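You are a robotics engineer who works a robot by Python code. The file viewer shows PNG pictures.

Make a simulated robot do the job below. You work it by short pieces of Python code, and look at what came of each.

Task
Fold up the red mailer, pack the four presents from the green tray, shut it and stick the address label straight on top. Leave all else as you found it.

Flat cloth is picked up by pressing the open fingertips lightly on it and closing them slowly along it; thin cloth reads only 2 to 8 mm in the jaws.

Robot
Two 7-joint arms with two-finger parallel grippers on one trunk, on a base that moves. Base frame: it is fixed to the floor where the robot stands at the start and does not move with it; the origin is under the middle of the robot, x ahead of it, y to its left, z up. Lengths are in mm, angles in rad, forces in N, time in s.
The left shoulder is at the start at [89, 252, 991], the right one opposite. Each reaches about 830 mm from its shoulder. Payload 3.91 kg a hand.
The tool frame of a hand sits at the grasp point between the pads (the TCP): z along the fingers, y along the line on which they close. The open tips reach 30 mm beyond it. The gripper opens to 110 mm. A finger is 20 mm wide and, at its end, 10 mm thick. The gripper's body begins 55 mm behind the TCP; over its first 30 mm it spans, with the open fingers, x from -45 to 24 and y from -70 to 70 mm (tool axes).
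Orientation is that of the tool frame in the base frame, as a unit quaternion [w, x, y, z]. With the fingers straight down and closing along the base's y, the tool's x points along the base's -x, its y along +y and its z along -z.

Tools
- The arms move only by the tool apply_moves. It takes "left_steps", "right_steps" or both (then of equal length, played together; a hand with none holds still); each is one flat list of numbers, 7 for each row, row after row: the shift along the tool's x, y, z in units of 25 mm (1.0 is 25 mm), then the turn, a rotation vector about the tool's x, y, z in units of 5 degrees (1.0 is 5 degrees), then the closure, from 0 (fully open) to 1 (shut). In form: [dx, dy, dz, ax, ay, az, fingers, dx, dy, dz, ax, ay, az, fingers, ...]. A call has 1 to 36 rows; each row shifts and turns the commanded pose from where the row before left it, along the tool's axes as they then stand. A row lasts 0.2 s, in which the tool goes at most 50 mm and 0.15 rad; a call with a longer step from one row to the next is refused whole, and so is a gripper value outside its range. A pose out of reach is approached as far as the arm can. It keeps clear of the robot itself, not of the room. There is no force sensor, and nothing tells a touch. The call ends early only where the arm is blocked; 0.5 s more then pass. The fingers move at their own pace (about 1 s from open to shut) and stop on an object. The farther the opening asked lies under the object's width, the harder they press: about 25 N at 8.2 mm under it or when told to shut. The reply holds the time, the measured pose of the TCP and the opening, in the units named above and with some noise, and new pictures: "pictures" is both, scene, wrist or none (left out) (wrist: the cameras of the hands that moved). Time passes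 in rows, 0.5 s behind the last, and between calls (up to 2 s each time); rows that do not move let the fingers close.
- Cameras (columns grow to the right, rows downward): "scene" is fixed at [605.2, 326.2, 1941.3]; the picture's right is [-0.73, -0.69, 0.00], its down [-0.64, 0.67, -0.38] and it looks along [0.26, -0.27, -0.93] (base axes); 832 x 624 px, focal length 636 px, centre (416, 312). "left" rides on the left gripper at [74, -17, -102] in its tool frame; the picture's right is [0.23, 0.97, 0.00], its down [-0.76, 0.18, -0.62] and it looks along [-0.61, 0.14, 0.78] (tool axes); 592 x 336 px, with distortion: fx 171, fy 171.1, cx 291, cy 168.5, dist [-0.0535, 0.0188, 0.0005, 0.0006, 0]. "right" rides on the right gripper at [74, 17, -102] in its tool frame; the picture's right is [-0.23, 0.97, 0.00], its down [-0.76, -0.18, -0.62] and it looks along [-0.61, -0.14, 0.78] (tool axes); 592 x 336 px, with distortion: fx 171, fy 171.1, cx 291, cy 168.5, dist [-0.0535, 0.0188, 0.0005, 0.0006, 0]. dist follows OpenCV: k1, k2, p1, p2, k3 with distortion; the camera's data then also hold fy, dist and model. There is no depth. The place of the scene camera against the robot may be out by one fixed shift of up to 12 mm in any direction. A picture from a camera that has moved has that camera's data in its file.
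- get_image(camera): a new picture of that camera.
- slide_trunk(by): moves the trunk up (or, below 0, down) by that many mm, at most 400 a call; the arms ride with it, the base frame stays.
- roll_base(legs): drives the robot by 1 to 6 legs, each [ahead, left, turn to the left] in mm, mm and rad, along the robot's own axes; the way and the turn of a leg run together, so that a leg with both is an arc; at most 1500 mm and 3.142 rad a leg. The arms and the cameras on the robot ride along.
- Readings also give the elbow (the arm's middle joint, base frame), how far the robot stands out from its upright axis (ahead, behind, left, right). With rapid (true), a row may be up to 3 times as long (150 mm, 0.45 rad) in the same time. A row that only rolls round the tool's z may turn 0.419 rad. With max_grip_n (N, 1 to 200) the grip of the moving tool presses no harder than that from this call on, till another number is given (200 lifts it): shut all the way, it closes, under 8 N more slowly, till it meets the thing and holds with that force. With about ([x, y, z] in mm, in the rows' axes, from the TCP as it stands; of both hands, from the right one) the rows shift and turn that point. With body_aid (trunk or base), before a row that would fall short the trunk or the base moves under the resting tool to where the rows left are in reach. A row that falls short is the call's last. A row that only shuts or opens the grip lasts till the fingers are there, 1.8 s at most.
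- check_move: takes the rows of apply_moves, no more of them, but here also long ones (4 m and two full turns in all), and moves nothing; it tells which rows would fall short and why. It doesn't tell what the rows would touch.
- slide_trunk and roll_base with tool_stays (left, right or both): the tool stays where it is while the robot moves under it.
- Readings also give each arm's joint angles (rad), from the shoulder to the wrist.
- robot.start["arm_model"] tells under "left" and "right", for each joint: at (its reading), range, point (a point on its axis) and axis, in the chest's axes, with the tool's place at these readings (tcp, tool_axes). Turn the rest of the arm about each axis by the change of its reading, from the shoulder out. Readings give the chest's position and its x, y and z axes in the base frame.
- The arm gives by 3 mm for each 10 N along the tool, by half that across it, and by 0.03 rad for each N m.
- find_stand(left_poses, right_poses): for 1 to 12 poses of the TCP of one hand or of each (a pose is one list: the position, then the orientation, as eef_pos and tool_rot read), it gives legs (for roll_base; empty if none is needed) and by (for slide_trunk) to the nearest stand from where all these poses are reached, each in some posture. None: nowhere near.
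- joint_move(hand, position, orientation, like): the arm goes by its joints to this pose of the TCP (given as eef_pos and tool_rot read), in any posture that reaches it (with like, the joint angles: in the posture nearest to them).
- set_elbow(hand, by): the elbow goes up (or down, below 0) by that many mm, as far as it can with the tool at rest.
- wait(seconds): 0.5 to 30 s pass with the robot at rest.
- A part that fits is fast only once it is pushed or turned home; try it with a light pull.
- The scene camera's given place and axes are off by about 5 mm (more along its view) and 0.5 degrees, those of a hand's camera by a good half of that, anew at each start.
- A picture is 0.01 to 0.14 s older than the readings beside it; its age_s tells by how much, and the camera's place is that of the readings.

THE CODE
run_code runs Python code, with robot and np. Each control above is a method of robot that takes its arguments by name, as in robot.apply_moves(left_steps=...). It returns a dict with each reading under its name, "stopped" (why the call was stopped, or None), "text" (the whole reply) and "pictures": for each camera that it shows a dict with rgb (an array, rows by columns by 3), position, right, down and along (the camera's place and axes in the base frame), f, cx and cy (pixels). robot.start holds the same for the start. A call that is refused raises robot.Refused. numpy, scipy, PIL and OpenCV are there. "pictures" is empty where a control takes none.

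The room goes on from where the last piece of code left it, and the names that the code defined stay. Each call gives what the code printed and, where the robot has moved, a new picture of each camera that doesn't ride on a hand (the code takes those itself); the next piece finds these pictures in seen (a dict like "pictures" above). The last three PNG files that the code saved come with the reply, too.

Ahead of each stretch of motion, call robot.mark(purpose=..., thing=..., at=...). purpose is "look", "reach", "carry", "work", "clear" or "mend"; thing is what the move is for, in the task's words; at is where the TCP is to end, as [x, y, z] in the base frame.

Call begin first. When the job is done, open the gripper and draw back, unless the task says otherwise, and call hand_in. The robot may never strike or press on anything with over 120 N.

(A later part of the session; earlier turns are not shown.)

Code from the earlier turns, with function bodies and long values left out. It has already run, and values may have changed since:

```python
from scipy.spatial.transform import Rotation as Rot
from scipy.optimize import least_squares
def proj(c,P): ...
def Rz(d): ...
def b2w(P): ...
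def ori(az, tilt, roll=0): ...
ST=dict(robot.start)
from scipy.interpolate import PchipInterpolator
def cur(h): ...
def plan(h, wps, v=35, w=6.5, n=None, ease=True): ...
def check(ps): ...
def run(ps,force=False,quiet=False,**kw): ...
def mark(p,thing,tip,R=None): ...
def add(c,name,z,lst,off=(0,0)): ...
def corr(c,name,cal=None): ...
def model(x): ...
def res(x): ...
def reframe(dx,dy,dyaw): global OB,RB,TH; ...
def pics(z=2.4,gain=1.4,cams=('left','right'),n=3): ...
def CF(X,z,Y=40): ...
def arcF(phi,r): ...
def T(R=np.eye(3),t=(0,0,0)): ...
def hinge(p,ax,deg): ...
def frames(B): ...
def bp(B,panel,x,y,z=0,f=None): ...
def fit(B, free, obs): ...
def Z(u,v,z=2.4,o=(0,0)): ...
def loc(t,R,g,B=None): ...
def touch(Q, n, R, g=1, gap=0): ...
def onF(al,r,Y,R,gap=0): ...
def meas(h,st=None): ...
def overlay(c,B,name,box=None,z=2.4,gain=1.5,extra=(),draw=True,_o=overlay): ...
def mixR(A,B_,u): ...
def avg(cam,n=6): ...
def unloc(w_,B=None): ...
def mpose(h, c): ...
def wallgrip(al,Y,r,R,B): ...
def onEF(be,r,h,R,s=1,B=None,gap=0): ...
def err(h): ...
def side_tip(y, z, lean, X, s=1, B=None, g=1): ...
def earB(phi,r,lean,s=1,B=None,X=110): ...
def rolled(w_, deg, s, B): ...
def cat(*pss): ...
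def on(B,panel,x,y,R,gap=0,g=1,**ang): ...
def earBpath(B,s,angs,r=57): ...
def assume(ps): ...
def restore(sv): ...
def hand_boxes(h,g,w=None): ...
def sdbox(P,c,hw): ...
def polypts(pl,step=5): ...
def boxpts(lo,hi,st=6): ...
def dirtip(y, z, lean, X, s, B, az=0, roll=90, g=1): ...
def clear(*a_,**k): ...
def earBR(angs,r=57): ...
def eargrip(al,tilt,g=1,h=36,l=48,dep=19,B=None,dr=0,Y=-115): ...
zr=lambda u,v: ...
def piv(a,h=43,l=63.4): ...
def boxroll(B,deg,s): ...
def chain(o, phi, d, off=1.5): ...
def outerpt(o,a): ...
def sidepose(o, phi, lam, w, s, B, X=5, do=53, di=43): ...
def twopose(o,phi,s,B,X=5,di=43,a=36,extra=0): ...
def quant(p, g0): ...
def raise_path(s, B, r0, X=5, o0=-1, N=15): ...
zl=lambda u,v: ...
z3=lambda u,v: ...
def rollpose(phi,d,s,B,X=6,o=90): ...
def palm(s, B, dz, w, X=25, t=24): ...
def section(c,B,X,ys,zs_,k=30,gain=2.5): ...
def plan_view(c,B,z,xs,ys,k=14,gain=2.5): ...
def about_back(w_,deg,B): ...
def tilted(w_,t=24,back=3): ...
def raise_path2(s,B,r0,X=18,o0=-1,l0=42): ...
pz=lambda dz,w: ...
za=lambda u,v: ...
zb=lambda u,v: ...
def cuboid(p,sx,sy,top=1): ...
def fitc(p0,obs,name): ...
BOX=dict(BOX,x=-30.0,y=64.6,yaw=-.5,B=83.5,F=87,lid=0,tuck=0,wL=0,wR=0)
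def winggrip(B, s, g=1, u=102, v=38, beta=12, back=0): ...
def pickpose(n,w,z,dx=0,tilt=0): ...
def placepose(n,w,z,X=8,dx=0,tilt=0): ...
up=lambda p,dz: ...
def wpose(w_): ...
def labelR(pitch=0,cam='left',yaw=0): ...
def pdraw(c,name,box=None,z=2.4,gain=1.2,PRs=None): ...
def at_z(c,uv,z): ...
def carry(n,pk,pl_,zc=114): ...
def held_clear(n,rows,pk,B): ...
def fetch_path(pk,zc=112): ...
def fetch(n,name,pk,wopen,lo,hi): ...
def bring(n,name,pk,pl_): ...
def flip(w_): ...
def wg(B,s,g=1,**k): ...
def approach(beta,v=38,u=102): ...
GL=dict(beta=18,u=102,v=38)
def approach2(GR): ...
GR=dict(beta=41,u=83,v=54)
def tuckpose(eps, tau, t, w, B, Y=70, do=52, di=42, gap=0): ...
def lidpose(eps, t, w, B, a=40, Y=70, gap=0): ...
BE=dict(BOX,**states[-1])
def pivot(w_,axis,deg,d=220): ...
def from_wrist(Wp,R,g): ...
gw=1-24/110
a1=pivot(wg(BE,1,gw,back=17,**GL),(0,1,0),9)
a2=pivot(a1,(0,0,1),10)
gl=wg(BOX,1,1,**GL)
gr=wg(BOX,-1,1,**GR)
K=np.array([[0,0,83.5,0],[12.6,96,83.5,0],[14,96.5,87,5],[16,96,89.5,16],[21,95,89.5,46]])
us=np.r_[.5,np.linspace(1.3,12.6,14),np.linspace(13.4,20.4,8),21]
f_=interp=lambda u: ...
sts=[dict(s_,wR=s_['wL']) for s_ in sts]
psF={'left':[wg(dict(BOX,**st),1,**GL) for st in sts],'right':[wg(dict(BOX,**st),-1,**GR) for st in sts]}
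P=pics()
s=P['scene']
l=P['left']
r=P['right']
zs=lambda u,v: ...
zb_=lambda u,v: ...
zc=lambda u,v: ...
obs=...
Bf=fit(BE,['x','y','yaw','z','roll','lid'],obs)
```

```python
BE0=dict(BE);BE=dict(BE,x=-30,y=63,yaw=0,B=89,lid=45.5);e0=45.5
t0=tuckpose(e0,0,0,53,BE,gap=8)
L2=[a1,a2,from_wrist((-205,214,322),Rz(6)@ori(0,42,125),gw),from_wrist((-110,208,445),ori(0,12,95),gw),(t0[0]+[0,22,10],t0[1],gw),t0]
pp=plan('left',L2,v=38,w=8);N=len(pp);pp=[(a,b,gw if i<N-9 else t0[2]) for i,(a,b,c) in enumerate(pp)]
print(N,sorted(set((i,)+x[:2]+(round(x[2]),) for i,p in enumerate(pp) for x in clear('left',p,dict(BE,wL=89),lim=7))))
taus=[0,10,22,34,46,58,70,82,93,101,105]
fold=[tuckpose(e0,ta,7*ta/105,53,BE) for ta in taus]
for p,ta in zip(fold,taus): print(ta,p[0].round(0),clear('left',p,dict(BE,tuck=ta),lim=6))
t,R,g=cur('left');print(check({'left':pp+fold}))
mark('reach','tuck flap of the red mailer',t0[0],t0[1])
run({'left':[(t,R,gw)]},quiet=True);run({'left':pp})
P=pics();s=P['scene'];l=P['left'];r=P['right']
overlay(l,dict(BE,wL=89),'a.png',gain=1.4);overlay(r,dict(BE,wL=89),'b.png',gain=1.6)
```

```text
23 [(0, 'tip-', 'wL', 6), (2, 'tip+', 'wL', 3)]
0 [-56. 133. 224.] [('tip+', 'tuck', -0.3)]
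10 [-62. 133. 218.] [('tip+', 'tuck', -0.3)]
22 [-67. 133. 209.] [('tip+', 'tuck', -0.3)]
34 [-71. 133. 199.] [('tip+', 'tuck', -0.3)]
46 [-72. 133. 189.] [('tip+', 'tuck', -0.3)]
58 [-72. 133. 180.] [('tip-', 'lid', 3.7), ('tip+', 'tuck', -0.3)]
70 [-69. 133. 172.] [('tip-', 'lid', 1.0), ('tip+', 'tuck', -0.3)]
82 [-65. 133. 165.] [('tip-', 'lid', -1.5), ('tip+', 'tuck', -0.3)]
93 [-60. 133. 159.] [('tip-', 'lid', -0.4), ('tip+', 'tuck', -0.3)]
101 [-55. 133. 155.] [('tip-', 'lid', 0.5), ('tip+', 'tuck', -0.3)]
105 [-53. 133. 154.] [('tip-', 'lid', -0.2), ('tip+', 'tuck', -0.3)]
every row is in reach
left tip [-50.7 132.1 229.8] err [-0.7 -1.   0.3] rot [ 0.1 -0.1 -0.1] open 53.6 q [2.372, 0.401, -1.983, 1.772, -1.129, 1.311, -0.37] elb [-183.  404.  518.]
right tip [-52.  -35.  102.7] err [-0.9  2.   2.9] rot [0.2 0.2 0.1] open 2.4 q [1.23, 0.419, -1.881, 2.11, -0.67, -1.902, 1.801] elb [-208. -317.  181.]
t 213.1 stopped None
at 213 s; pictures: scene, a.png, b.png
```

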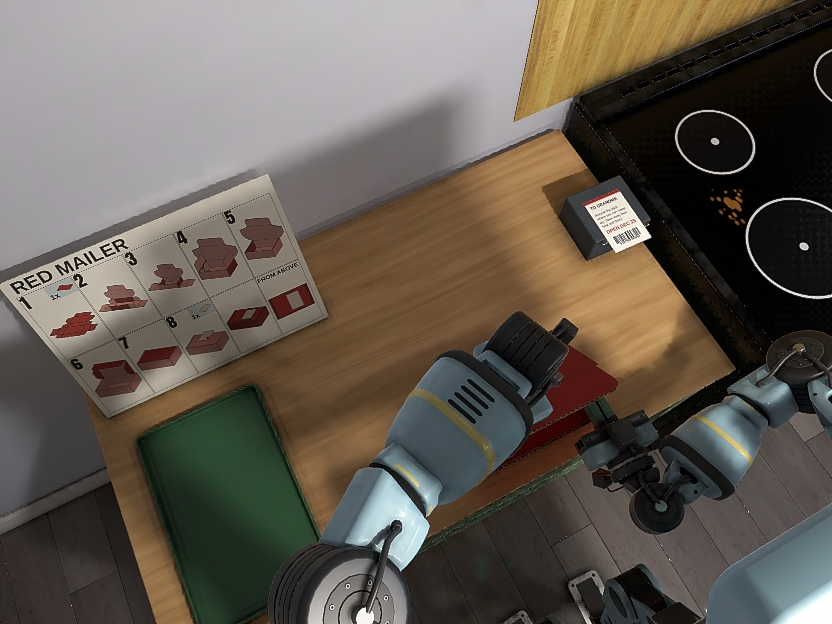

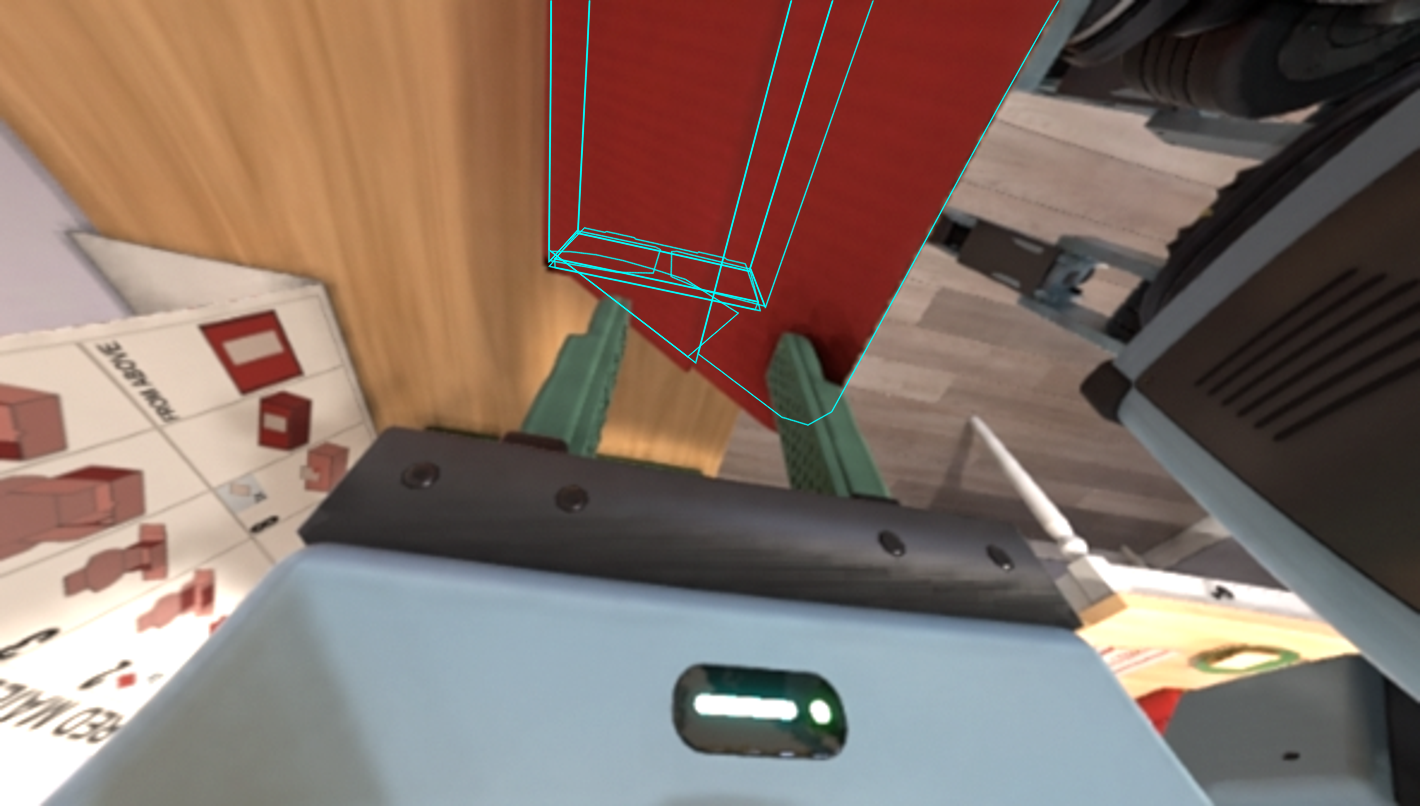

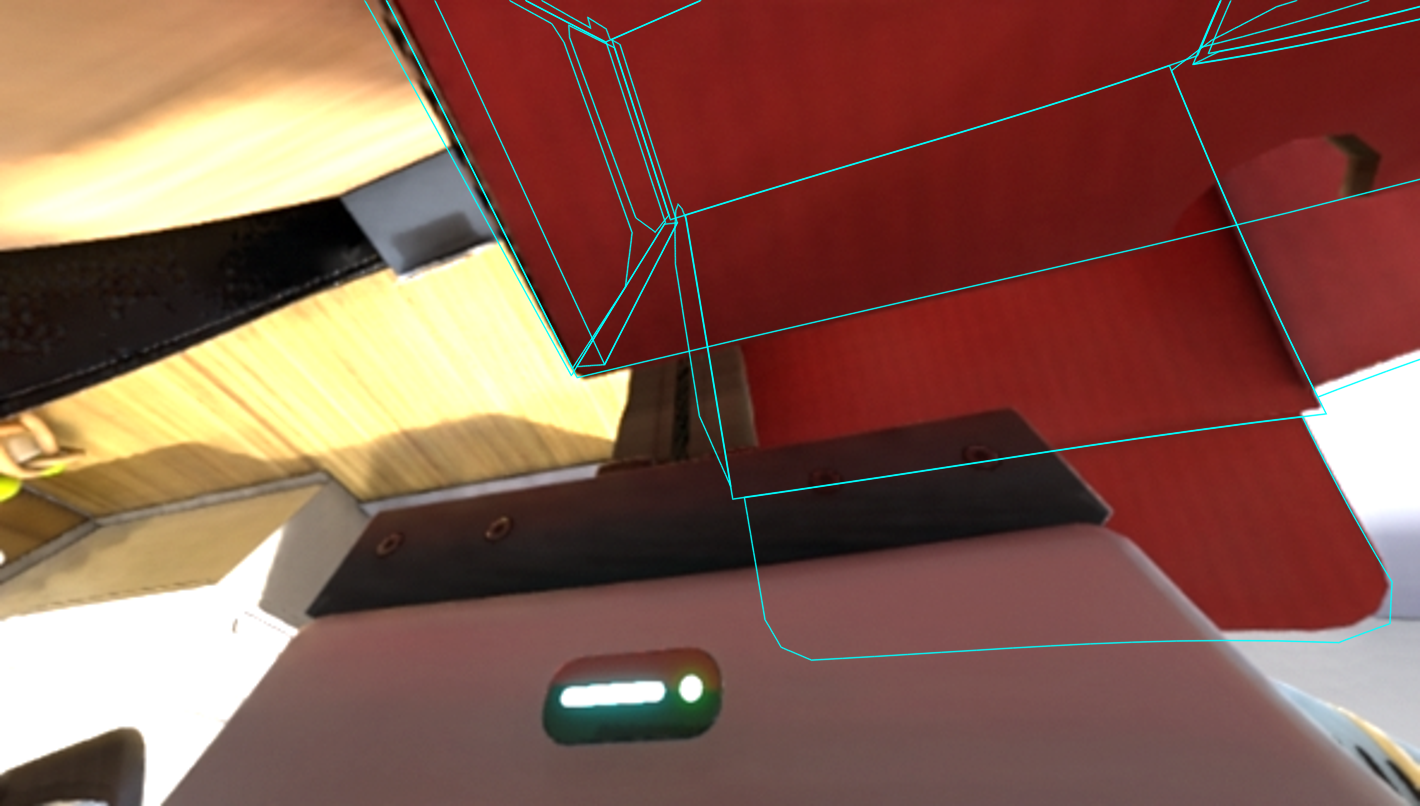

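```python
BE=dict(BE,x=-29,y=64.5,wL=89)
ts=[0,1,2,3,5,7,9,10.5,10,8.5,8]
fold=[tuckpose(e0,ta,t_,53,BE,Y=68.5) for ta,t_ in zip(taus,ts)]
print([min([x[2] for x in clear('left',p,dict(BE,tuck=ta),lim=9) if x[1]=='lid']+[9]) for p,ta in zip(fold,taus)])
mark('work','fold in the tuck flap of the red mailer',fold[-1][0],fold[-1][1])
run({'left':fold})
P=pics();s=P['scene'];l=P['left'];r=P['right']
BT=dict(BE,tuck=105)
overlay(l,BT,'a.png',gain=1.5);overlay(r,BT,'b.png',gain=1.8)
overlay(s,BT,'c.png',box=(380,280,690,540),z=4,gain=1.5)
```

```text
[9, 9, 9, 9, 9, 6.0, 2.8, 1.2, 0.2, 0.5, 0.2]
left tip [-50.9 132.6 159. ] err [ 0.8 -0.3  4.9] rot [-0.  -0.2 -0.2] open 53.9 q [2.286, 0.394, -2.098, 1.923, -1.428, 1.098, -0.162] elb [-177.  402.  498.]
right tip [-50.6 -36.1 102.7] err [0.5 1.1 2.8] rot [-0.2  0.  -0.3] open 2.4 q [1.213, 0.414, -1.888, 2.086, -0.668, -1.895, 1.812] elb [-211. -313.  184.]
t 216.3 stopped None
at 216 s; pictures: scene, a.png, b.png, c.png
```

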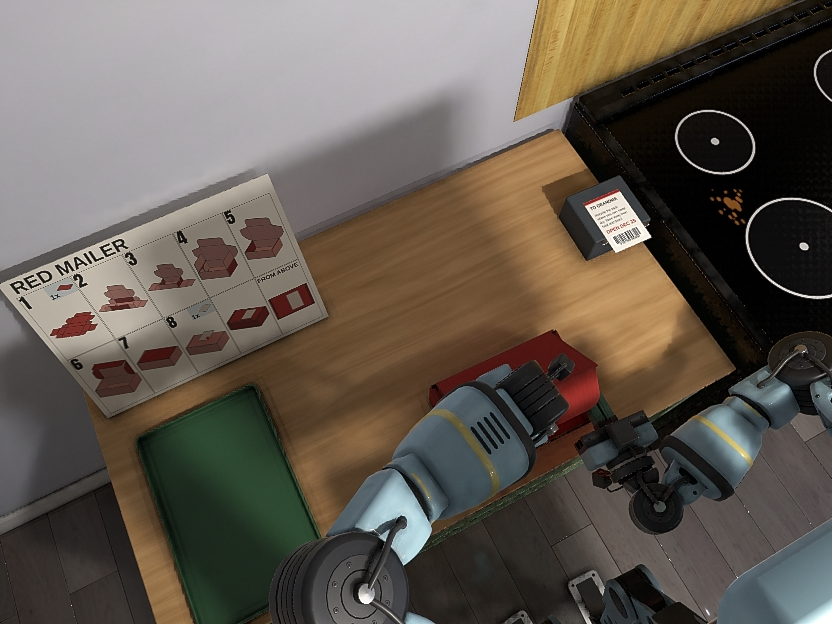

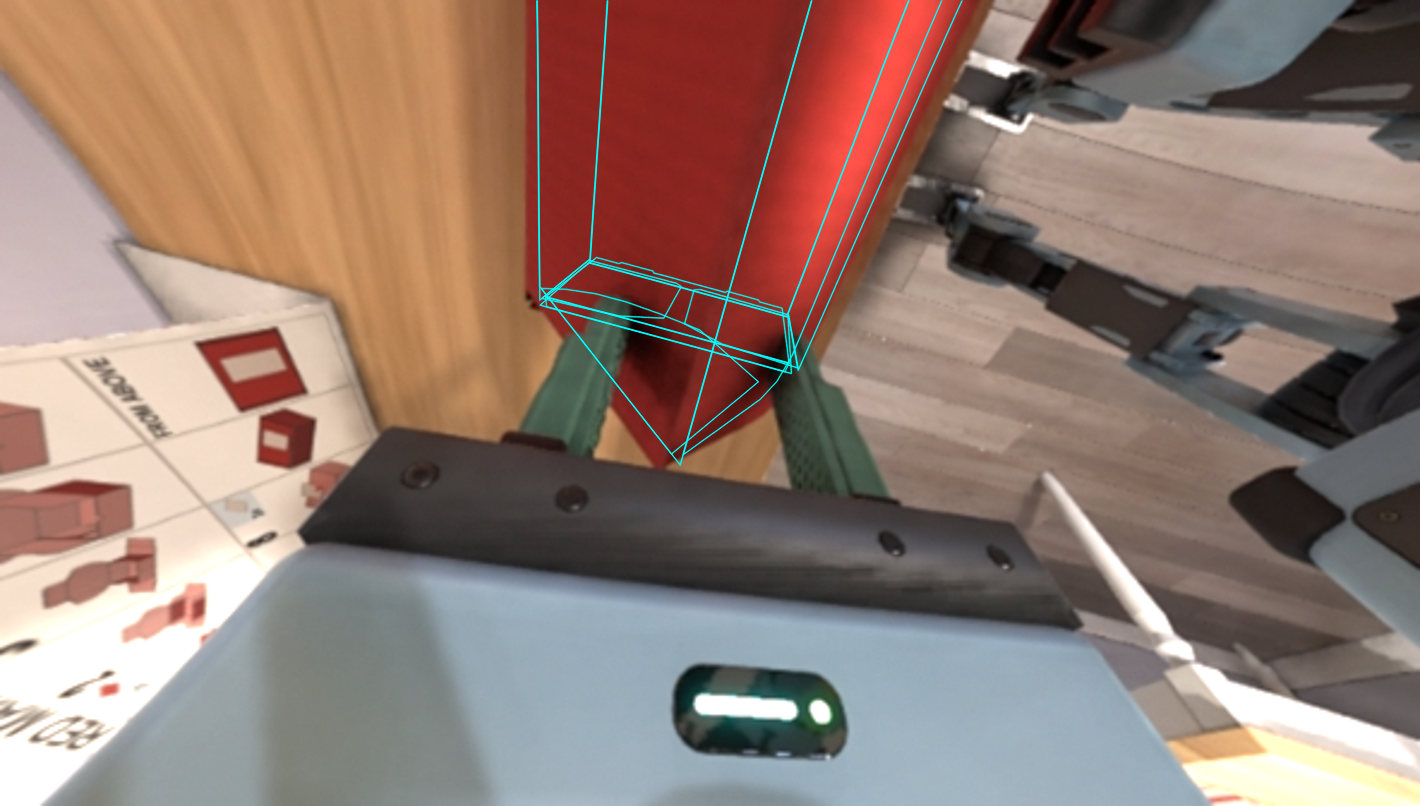

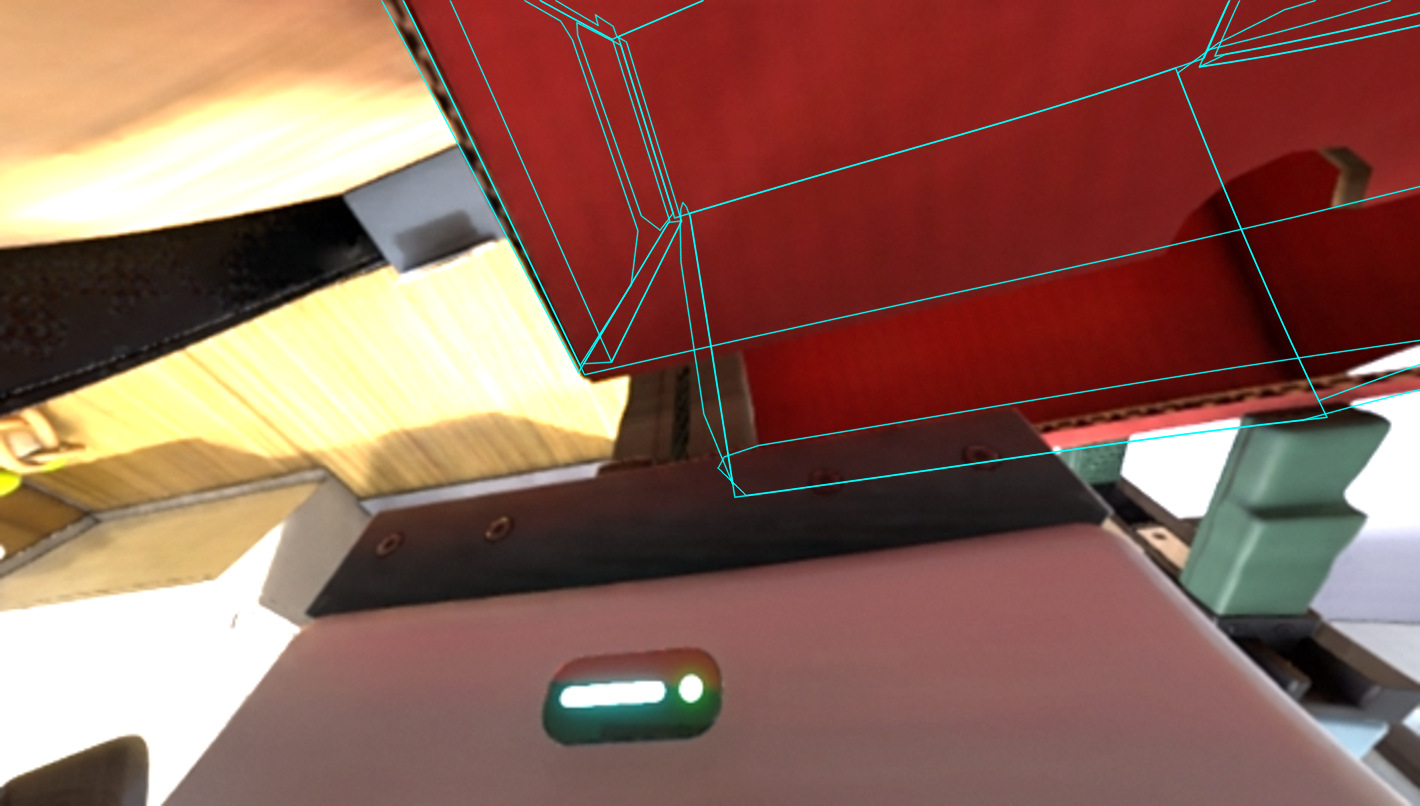

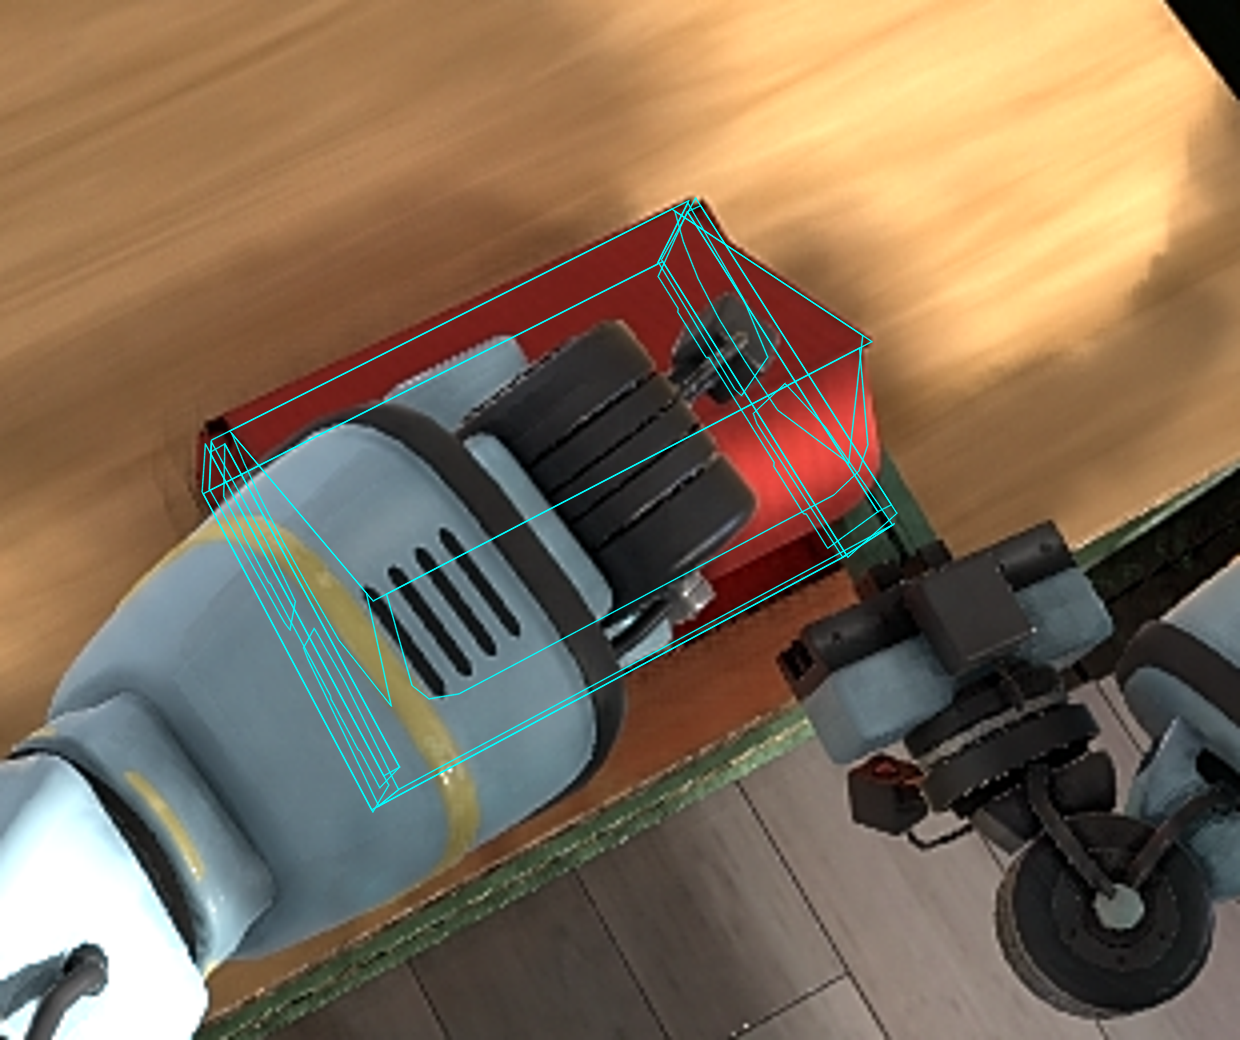

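```python
obs=[(s,'B',(154.5,115,-1),zs(205,424)),(s,'B',(154.5,-115,-1),zs(692,197)),(s,'lid',(303,-106.5,-1),zs(872,341)),(s,'tuck',(375,-84,-1),zs(860,503)),(s,'floor',(77,119,-1),zs(196,478)),
(l,'B',(154.5,115),zr(530,303)),(l,'lid',(303,106.5,-1),zr(663,468))]
Bf=fit(BT,['x','y','yaw','lid','tuck'],obs)
overlay(l,Bf,'a.png',gain=1.5);overlay(r,Bf,'b.png',gain=1.8)
print(clear('left',meas('left')+(1-53.9/110,),Bf,lim=8),clear('right',meas('right')+(.975,),Bf,lim=10))
```

```text
{'x': -26.4, 'y': 65.1, 'yaw': -1.3, 'lid': 45.2, 'tuck': 91.8} res [0.7 0.5 1.2 4.4 0.9 3.  1.3]
[('tip-', 'lid', 1.2), ('tip+', 'tuck', -3.1)] [('tip+', 'wR', -1.6), ('fin+', 'wR', -1.6), ('tip-', 'wR', 0.8), ('fin-', 'wR', 1.4), ('tip-', 'sR', 9.3), ('tip-', 'iR', 9.3)]
at 216 s; pictures: a.png, b.png
```

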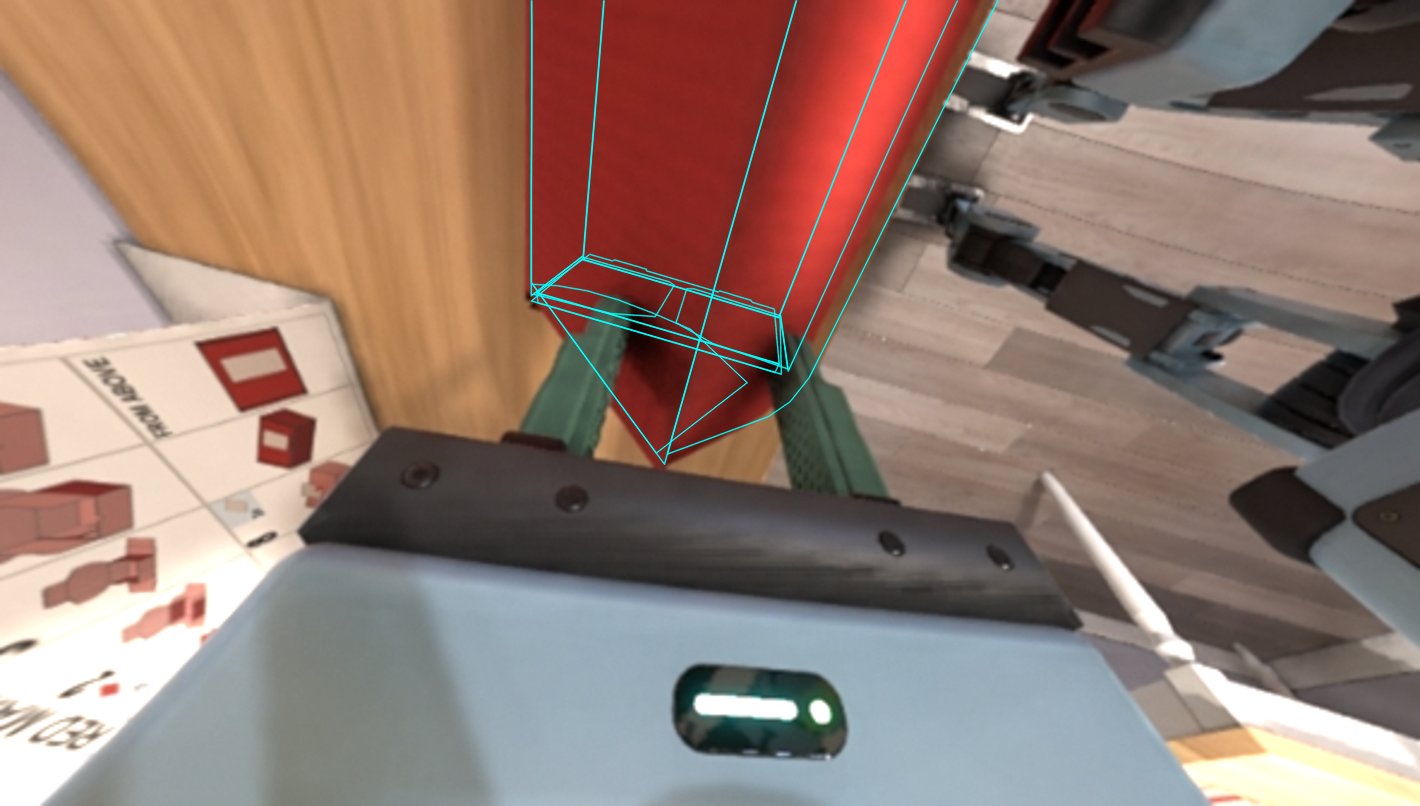

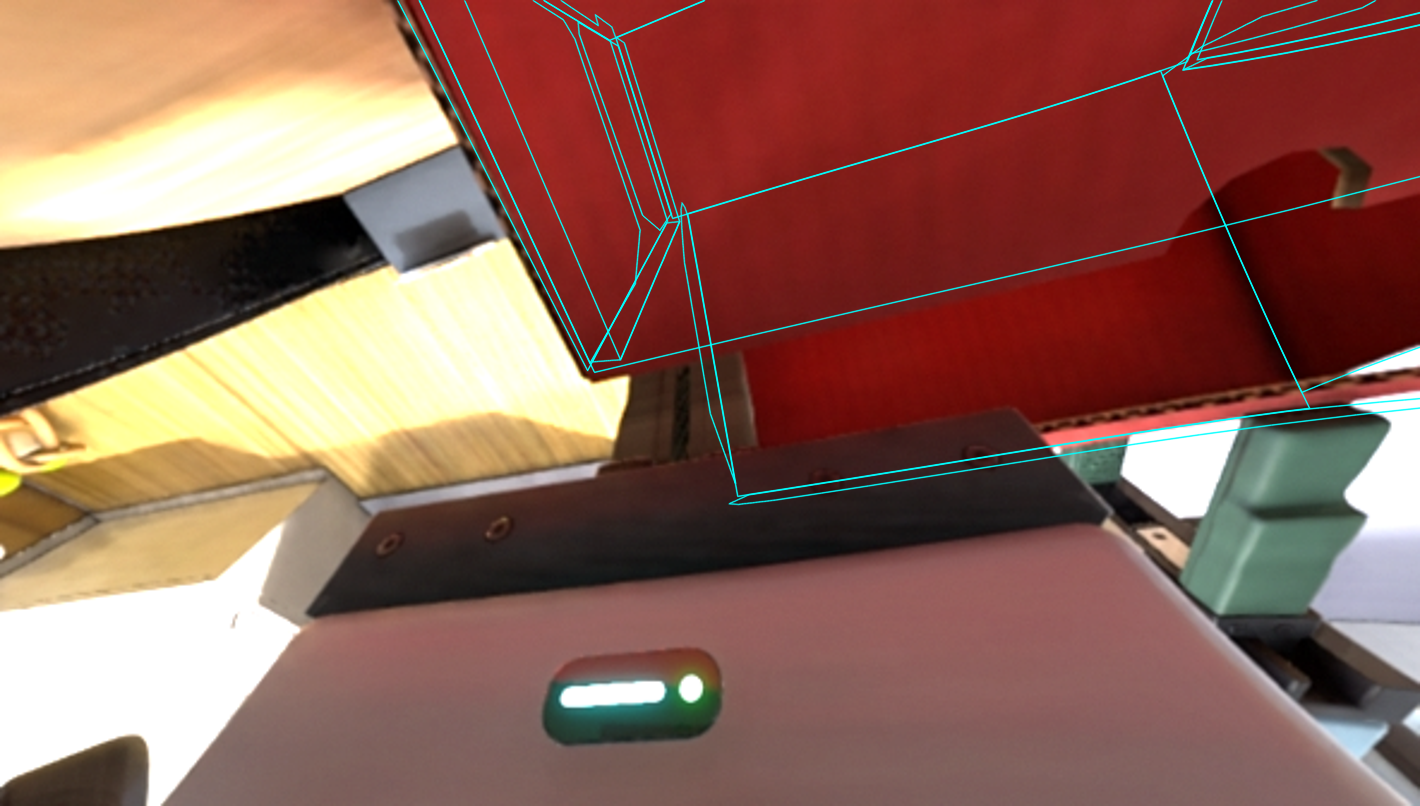

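```python
BT=dict(Bf,tuck=97,x=-26.5,y=65,yaw=-1.2)
tR,RR0,_=cur('right');go=1-22/110
Rw=[(tR-30*RR0[:,2]+[0,0,3],RR0,go),(np.array([-92,-85,108.]),Rz(-10)@RR0,go),(np.array([-60,-190,112.]),mixR(RR0,labelR(0),.55),go)]
pr=plan('right',Rw,v=36,w=8);pr=[(a,b,go) for a,b,c in pr]
print(len(pr),sorted(set((i,)+x[:2]+(round(x[2]),) for i,p in enumerate(pr) for x in clear('right',p,dict(BT,lid=47.5,tuck=100,wR=89),lim=7))))
mark('clear','right wing of the red mailer lid',Rw[-1][0],Rw[-1][1])
run({'right':[(tR,RR0,go)]},quiet=True);run({'right':pr})
P=pics();s=P['scene'];l=P['left'];r=P['right']
BT=dict(BT,wR=89,lid=47.5,tuck=100)
overlay(l,BT,'a.png',gain=1.5);overlay(r,BT,'b.png',gain=1.4)
for uv in((746,390),(737,372),(832,350)): print(uv,at_z(s,uv,61).round(0))
```

```text
10 [(0, 'fin+', 'tuck', 5), (0, 'tip+', 'tuck', 5), (0, 'tip-', 'wR', 3), (1, 'tip+', 'wR', 0)]
left tip [-52.  133.8 157.2] err [-0.   0.8  3.1] rot [-0.   0.3 -0.3] open 52.9 q [2.293, 0.396, -2.091, 1.925, -1.415, 1.108, -0.168] elb [-176.  402.  499.]
right tip [ -59.8 -190.2  113.8] err [ 0.2 -0.2  1.7] rot [ 0.4 -0.2 -0. ] open 22.3 q [0.834, 1.012, -1.494, 2.323, -0.927, -1.403, 2.655] elb [-350. -474.  204.]
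t 219.4 stopped None
(746, 390) [-186. -289.   61.]
(737, 372) [-154. -295.   61.]
(832, 350) [-197. -464.   61.]
at 219 s; pictures: scene, a.png, b.png
```

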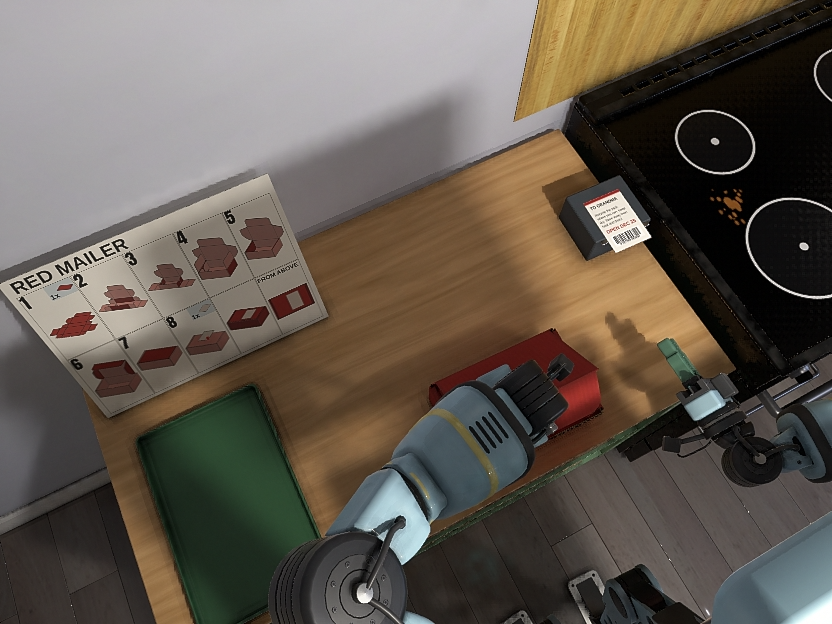

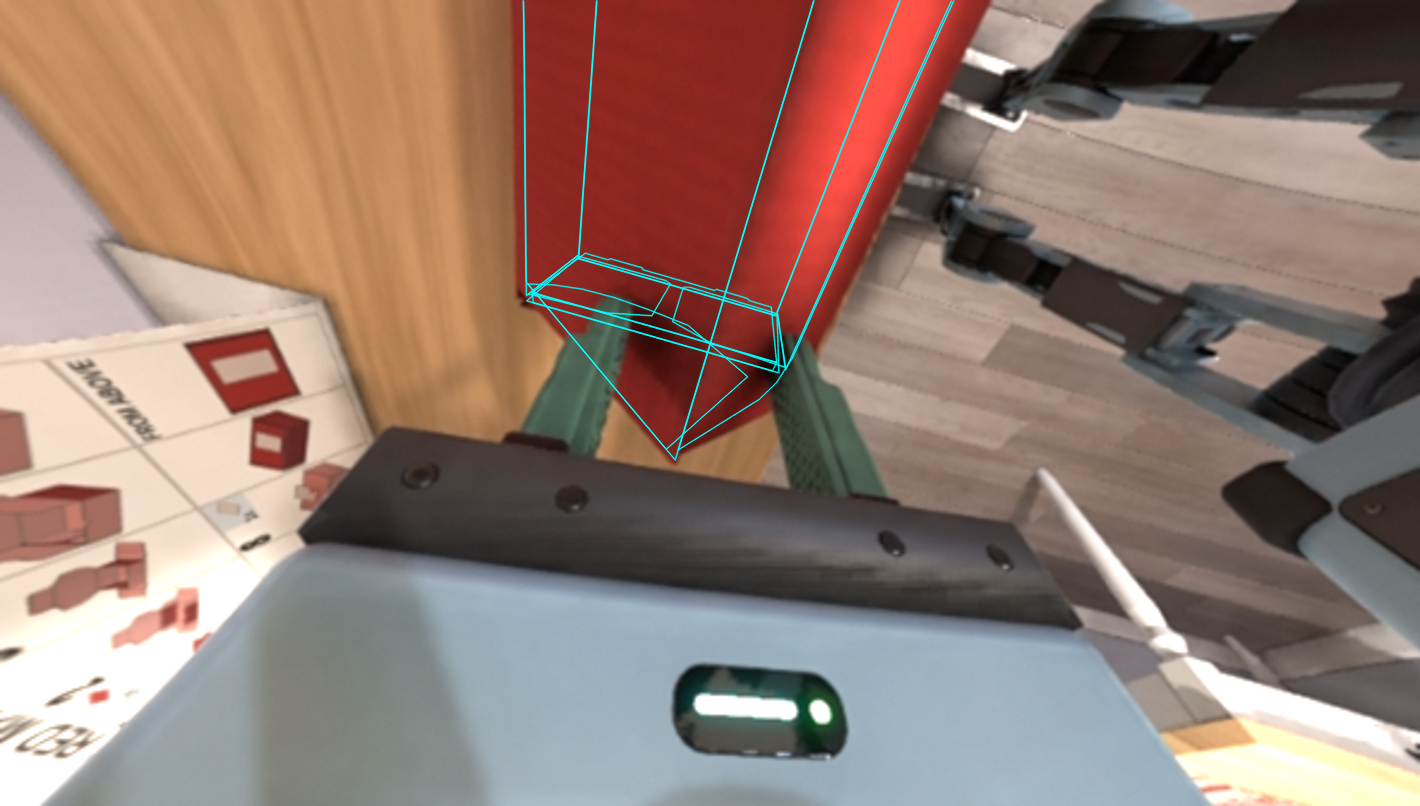

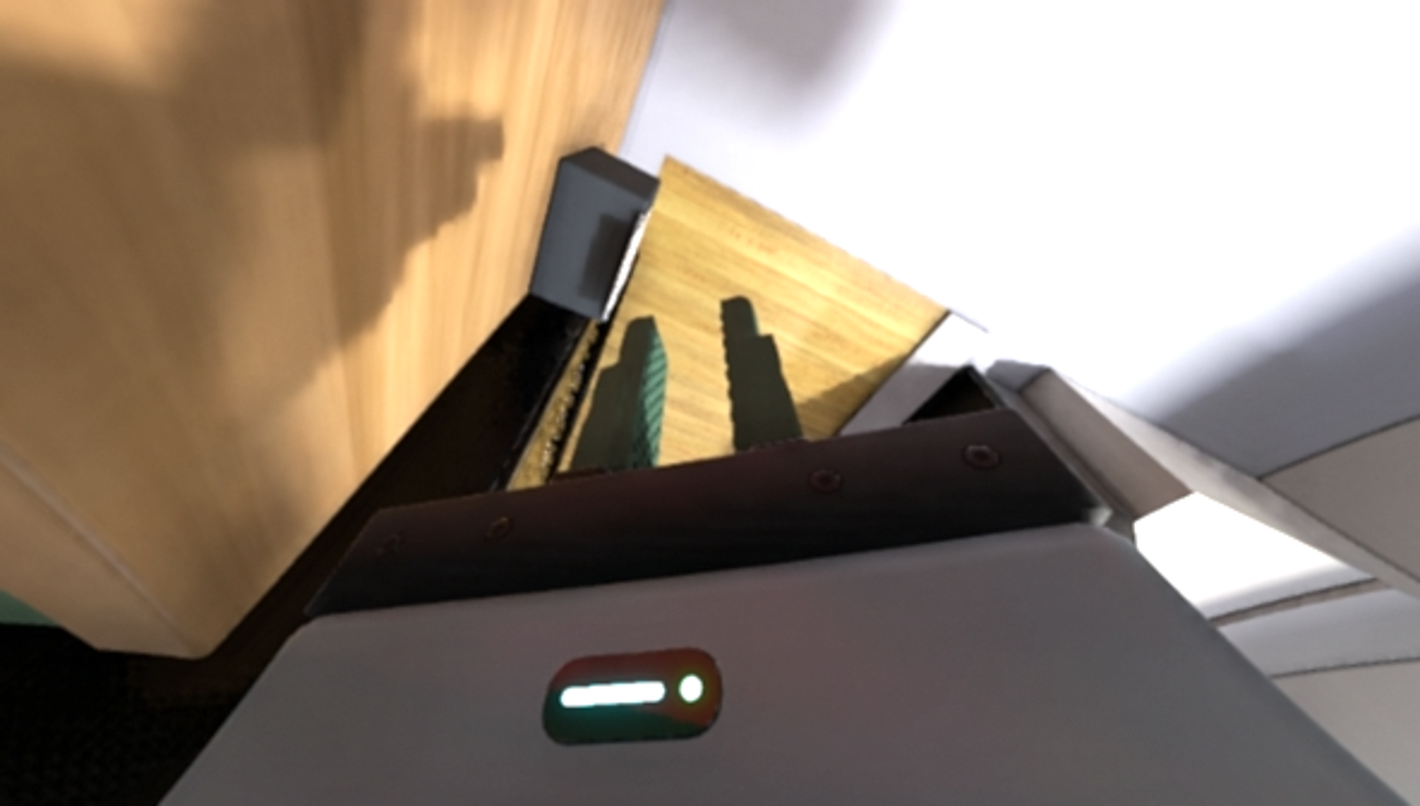

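```python
def fit2(B,free,obs,lines):
    def rs(x):
        b_=dict(B,**dict(zip(free,x)));f=frames(b_)
        o=[proj(c,b2w(bp(b_,pn,*(tuple(P_)+(0,))[:3],f)))[0]-uv for c,pn,P_,uv in obs]
        for c,pn,A,C,uv in lines:
            Q=np.array([b2w(bp(b_,pn,*(tuple(q)+(0,))[:3],f)) for q in np.linspace(A,C,40)]);U=np.asarray(proj(c,Q));i=min(np.argmin(np.linalg.norm(U-uv,axis=1)),38)
            d=U[i+1]-U[i];d/=np.linalg.norm(d);e=np.array(uv)-U[i];o.append(np.array([d[0]*e[1]-d[1]*e[0],0]))
        return np.concatenate(o+[(x-np.array([B[k] for k in free]))*0.002])
    s_=least_squares(rs,[B[k] for k in free],loss='soft_l1');b_=dict(B,**dict(zip(free,[float(v) for v in s_.x])))
    print({k:round(b_[k],1) for k in free},'res',np.linalg.norm(s_.fun[:2*(len(obs)+len(lines))].reshape(-1,2),axis=1).round(1));return b_
overlay(s,BT,'a.png',box=(380,280,690,540),z=4,gain=1.5,draw=False)
overlay(l,BT,'b.png',box=(200,0,440,210),z=4.5,gain=1.8,draw=False)
```

```text
at 219 s; pictures: a.png, b.png
```

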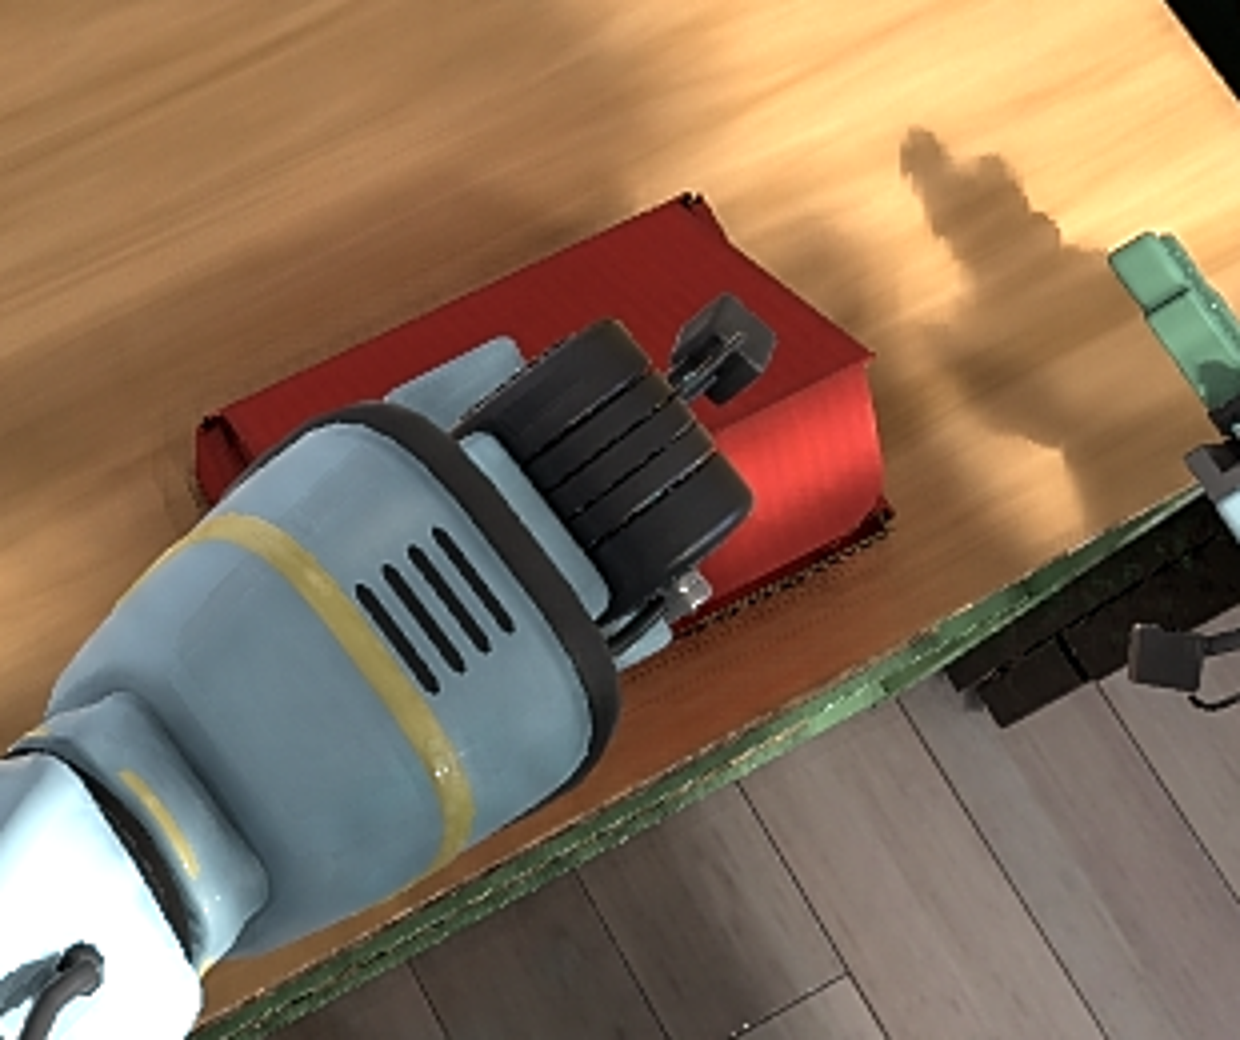

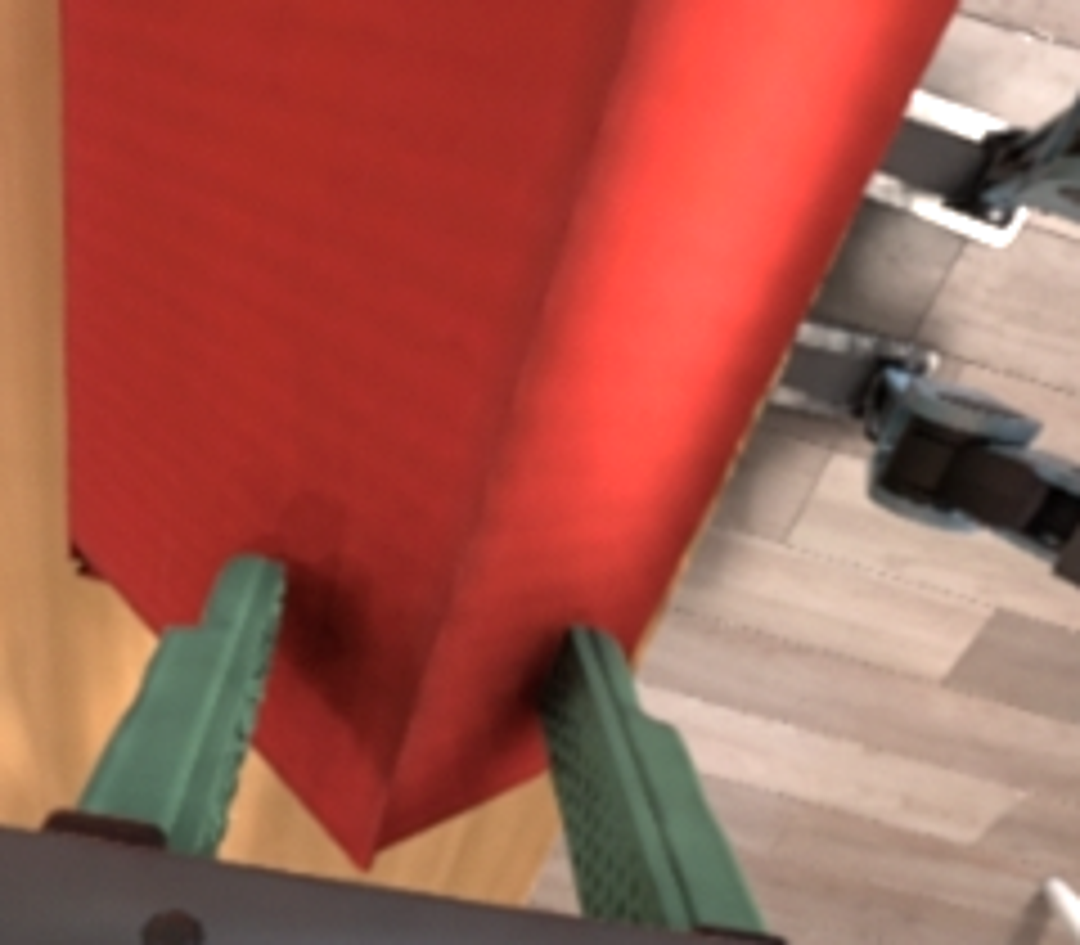

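```python
zl=lambda u,v:Z(u,v,4.5,(200,0))
obs=[(s,'B',(154.5,115,-1),zs(204,422)),(s,'B',(154.5,-115,-1),zs(690,196)),(s,'lid',(303,-106.5,-1),zs(875,354)),(s,'floor',(77,119,-1),zs(195,476)),(s,'F',(-154.4,-115),zs(886,527)),
(l,'B',(154.5,115),zl(76,568)),(l,'lid',(303,106.5,-1),zl(369,869))]
lines=[(s,'tuck',(375,-84,-1),(375,84,-1),zs(840,537)),(s,'tuck',(375,-84,-1),(375,84,-1),zs(720,597)),(l,'tuck',(375,-84,-1),(375,84,-1),zl(958,5)),(l,'tuck',(375,-84,-1),(375,84,-1),zl(700,520)),(l,'lid',(303,-100,-1),(303,100,-1),zl(485,500)),(l,'lid',(154.5,-100,-1),(154.5,100,-1),zl(62,10)),(s,'F',(-154.4,-115),(-154.4,115),zs(700,625))]
Bf=fit2(BT,['x','y','yaw','lid','tuck','F'],obs,lines)
t,R=meas('left');print(clear('left',(t,R,1-52.9/110),Bf,lim=12))
Bl=dict(Bf,x=0,y=0,yaw=0);print(bp(Bl,'lid',303,0),[unloc((t+sg*26.5*R[:,1],R,0),Bf)[0].round(1) for sg in(1,-1)])
```

```text
{'x': -24.8, 'y': 66.0, 'yaw': -1.4, 'lid': 49.3, 'tuck': 91.6, 'F': 85.8} res [0.2 0.7 2.1 0.7 0.5 3.2 2.6 0.1 0.1 0.2 0.3 1.2 1.7 0.6]
[('tip-', 'lid', 5.5), ('tip+', 'tuck', -0.5)]
[-33.5    0.   178.88] [array([-55.2,  66.6, 153.6]), array([ -2.7,  67.6, 160.7])]
at 219 s; pictures: none, as the robot has not moved
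```

```python
from scipy.optimize import brentq
BT=dict(Bf)
def straddle(eps,tau,w,B,di=34,Y=67,press=0):
    def f(t):
        p=unloc(tuckpose(eps,tau,t,w,B,Y=Y,di=di,gap=-.5),B);q=p[0]-w/2*p[1][:,1]
        H=np.array([76+78.5*np.cos(np.radians(B['B'])),1.6+78.5*np.sin(np.radians(B['B']))])
        return (q[[0,2]]-H)@np.array([np.sin(np.radians(eps)),np.cos(np.radians(eps))])-.7+press
    t=brentq(f,-5,55);return tuckpose(eps,tau,t,w,B,Y=Y,di=di,gap=-.5),t
rows=[]
for eps,ta,w,pz_ in((41,96,49,-3),(39,102,45,-1),(36,108,41,0),(33,108,41,0),(31.5,108,41,0)):
    p,t=straddle(eps,ta,w,BT,press=pz_);rows.append(p);print(eps,ta,round(t,1),p[0].round(1))
mark('work','shut the lid of the red mailer',rows[-1][0],rows[-1][1])
run({'left':rows})
P=pics();s=P['scene'];l=P['left'];r=P['right']
Bm=dict(BT,lid=180-89-31.5,tuck=108)
overlay(s,Bm,'a.png',box=(380,280,690,540),z=4,gain=1.5)
overlay(l,Bm,'b.png',gain=1.6)
overlay(l,Bm,'c.png',box=(200,0,440,210),z=4.5,gain=1.8,draw=False)
```

```text
41 96 9.1 [-53.7 133.7 153.9]
39 102 12.3 [-55.2 133.7 148.3]
36 108 18.2 [-57.5 133.8 141.7]
33 108 21.2 [-60.6 133.9 135.7]
31.5 108 22.7 [-62.  133.9 132.7]
left tip [-62.3 133.  134.5] err [-0.2 -0.8  1.8] rot [-0.2  0.1 -0.2] open 40.8 q [2.318, 0.37, -2.197, 2.15, -1.862, 1.019, 0.232] elb [-176.  398.  507.]
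right tip [ -60.  -189.4  113.2] err [-0.   0.7  1.2] rot [ 0.3 -0.2 -0.1] open 22.3 q [0.829, 1.011, -1.496, 2.32, -0.929, -1.403, 2.656] elb [-349. -475.  207.]
t 220.7 stopped None
at 221 s; pictures: scene, a.png, b.png, c.png
```

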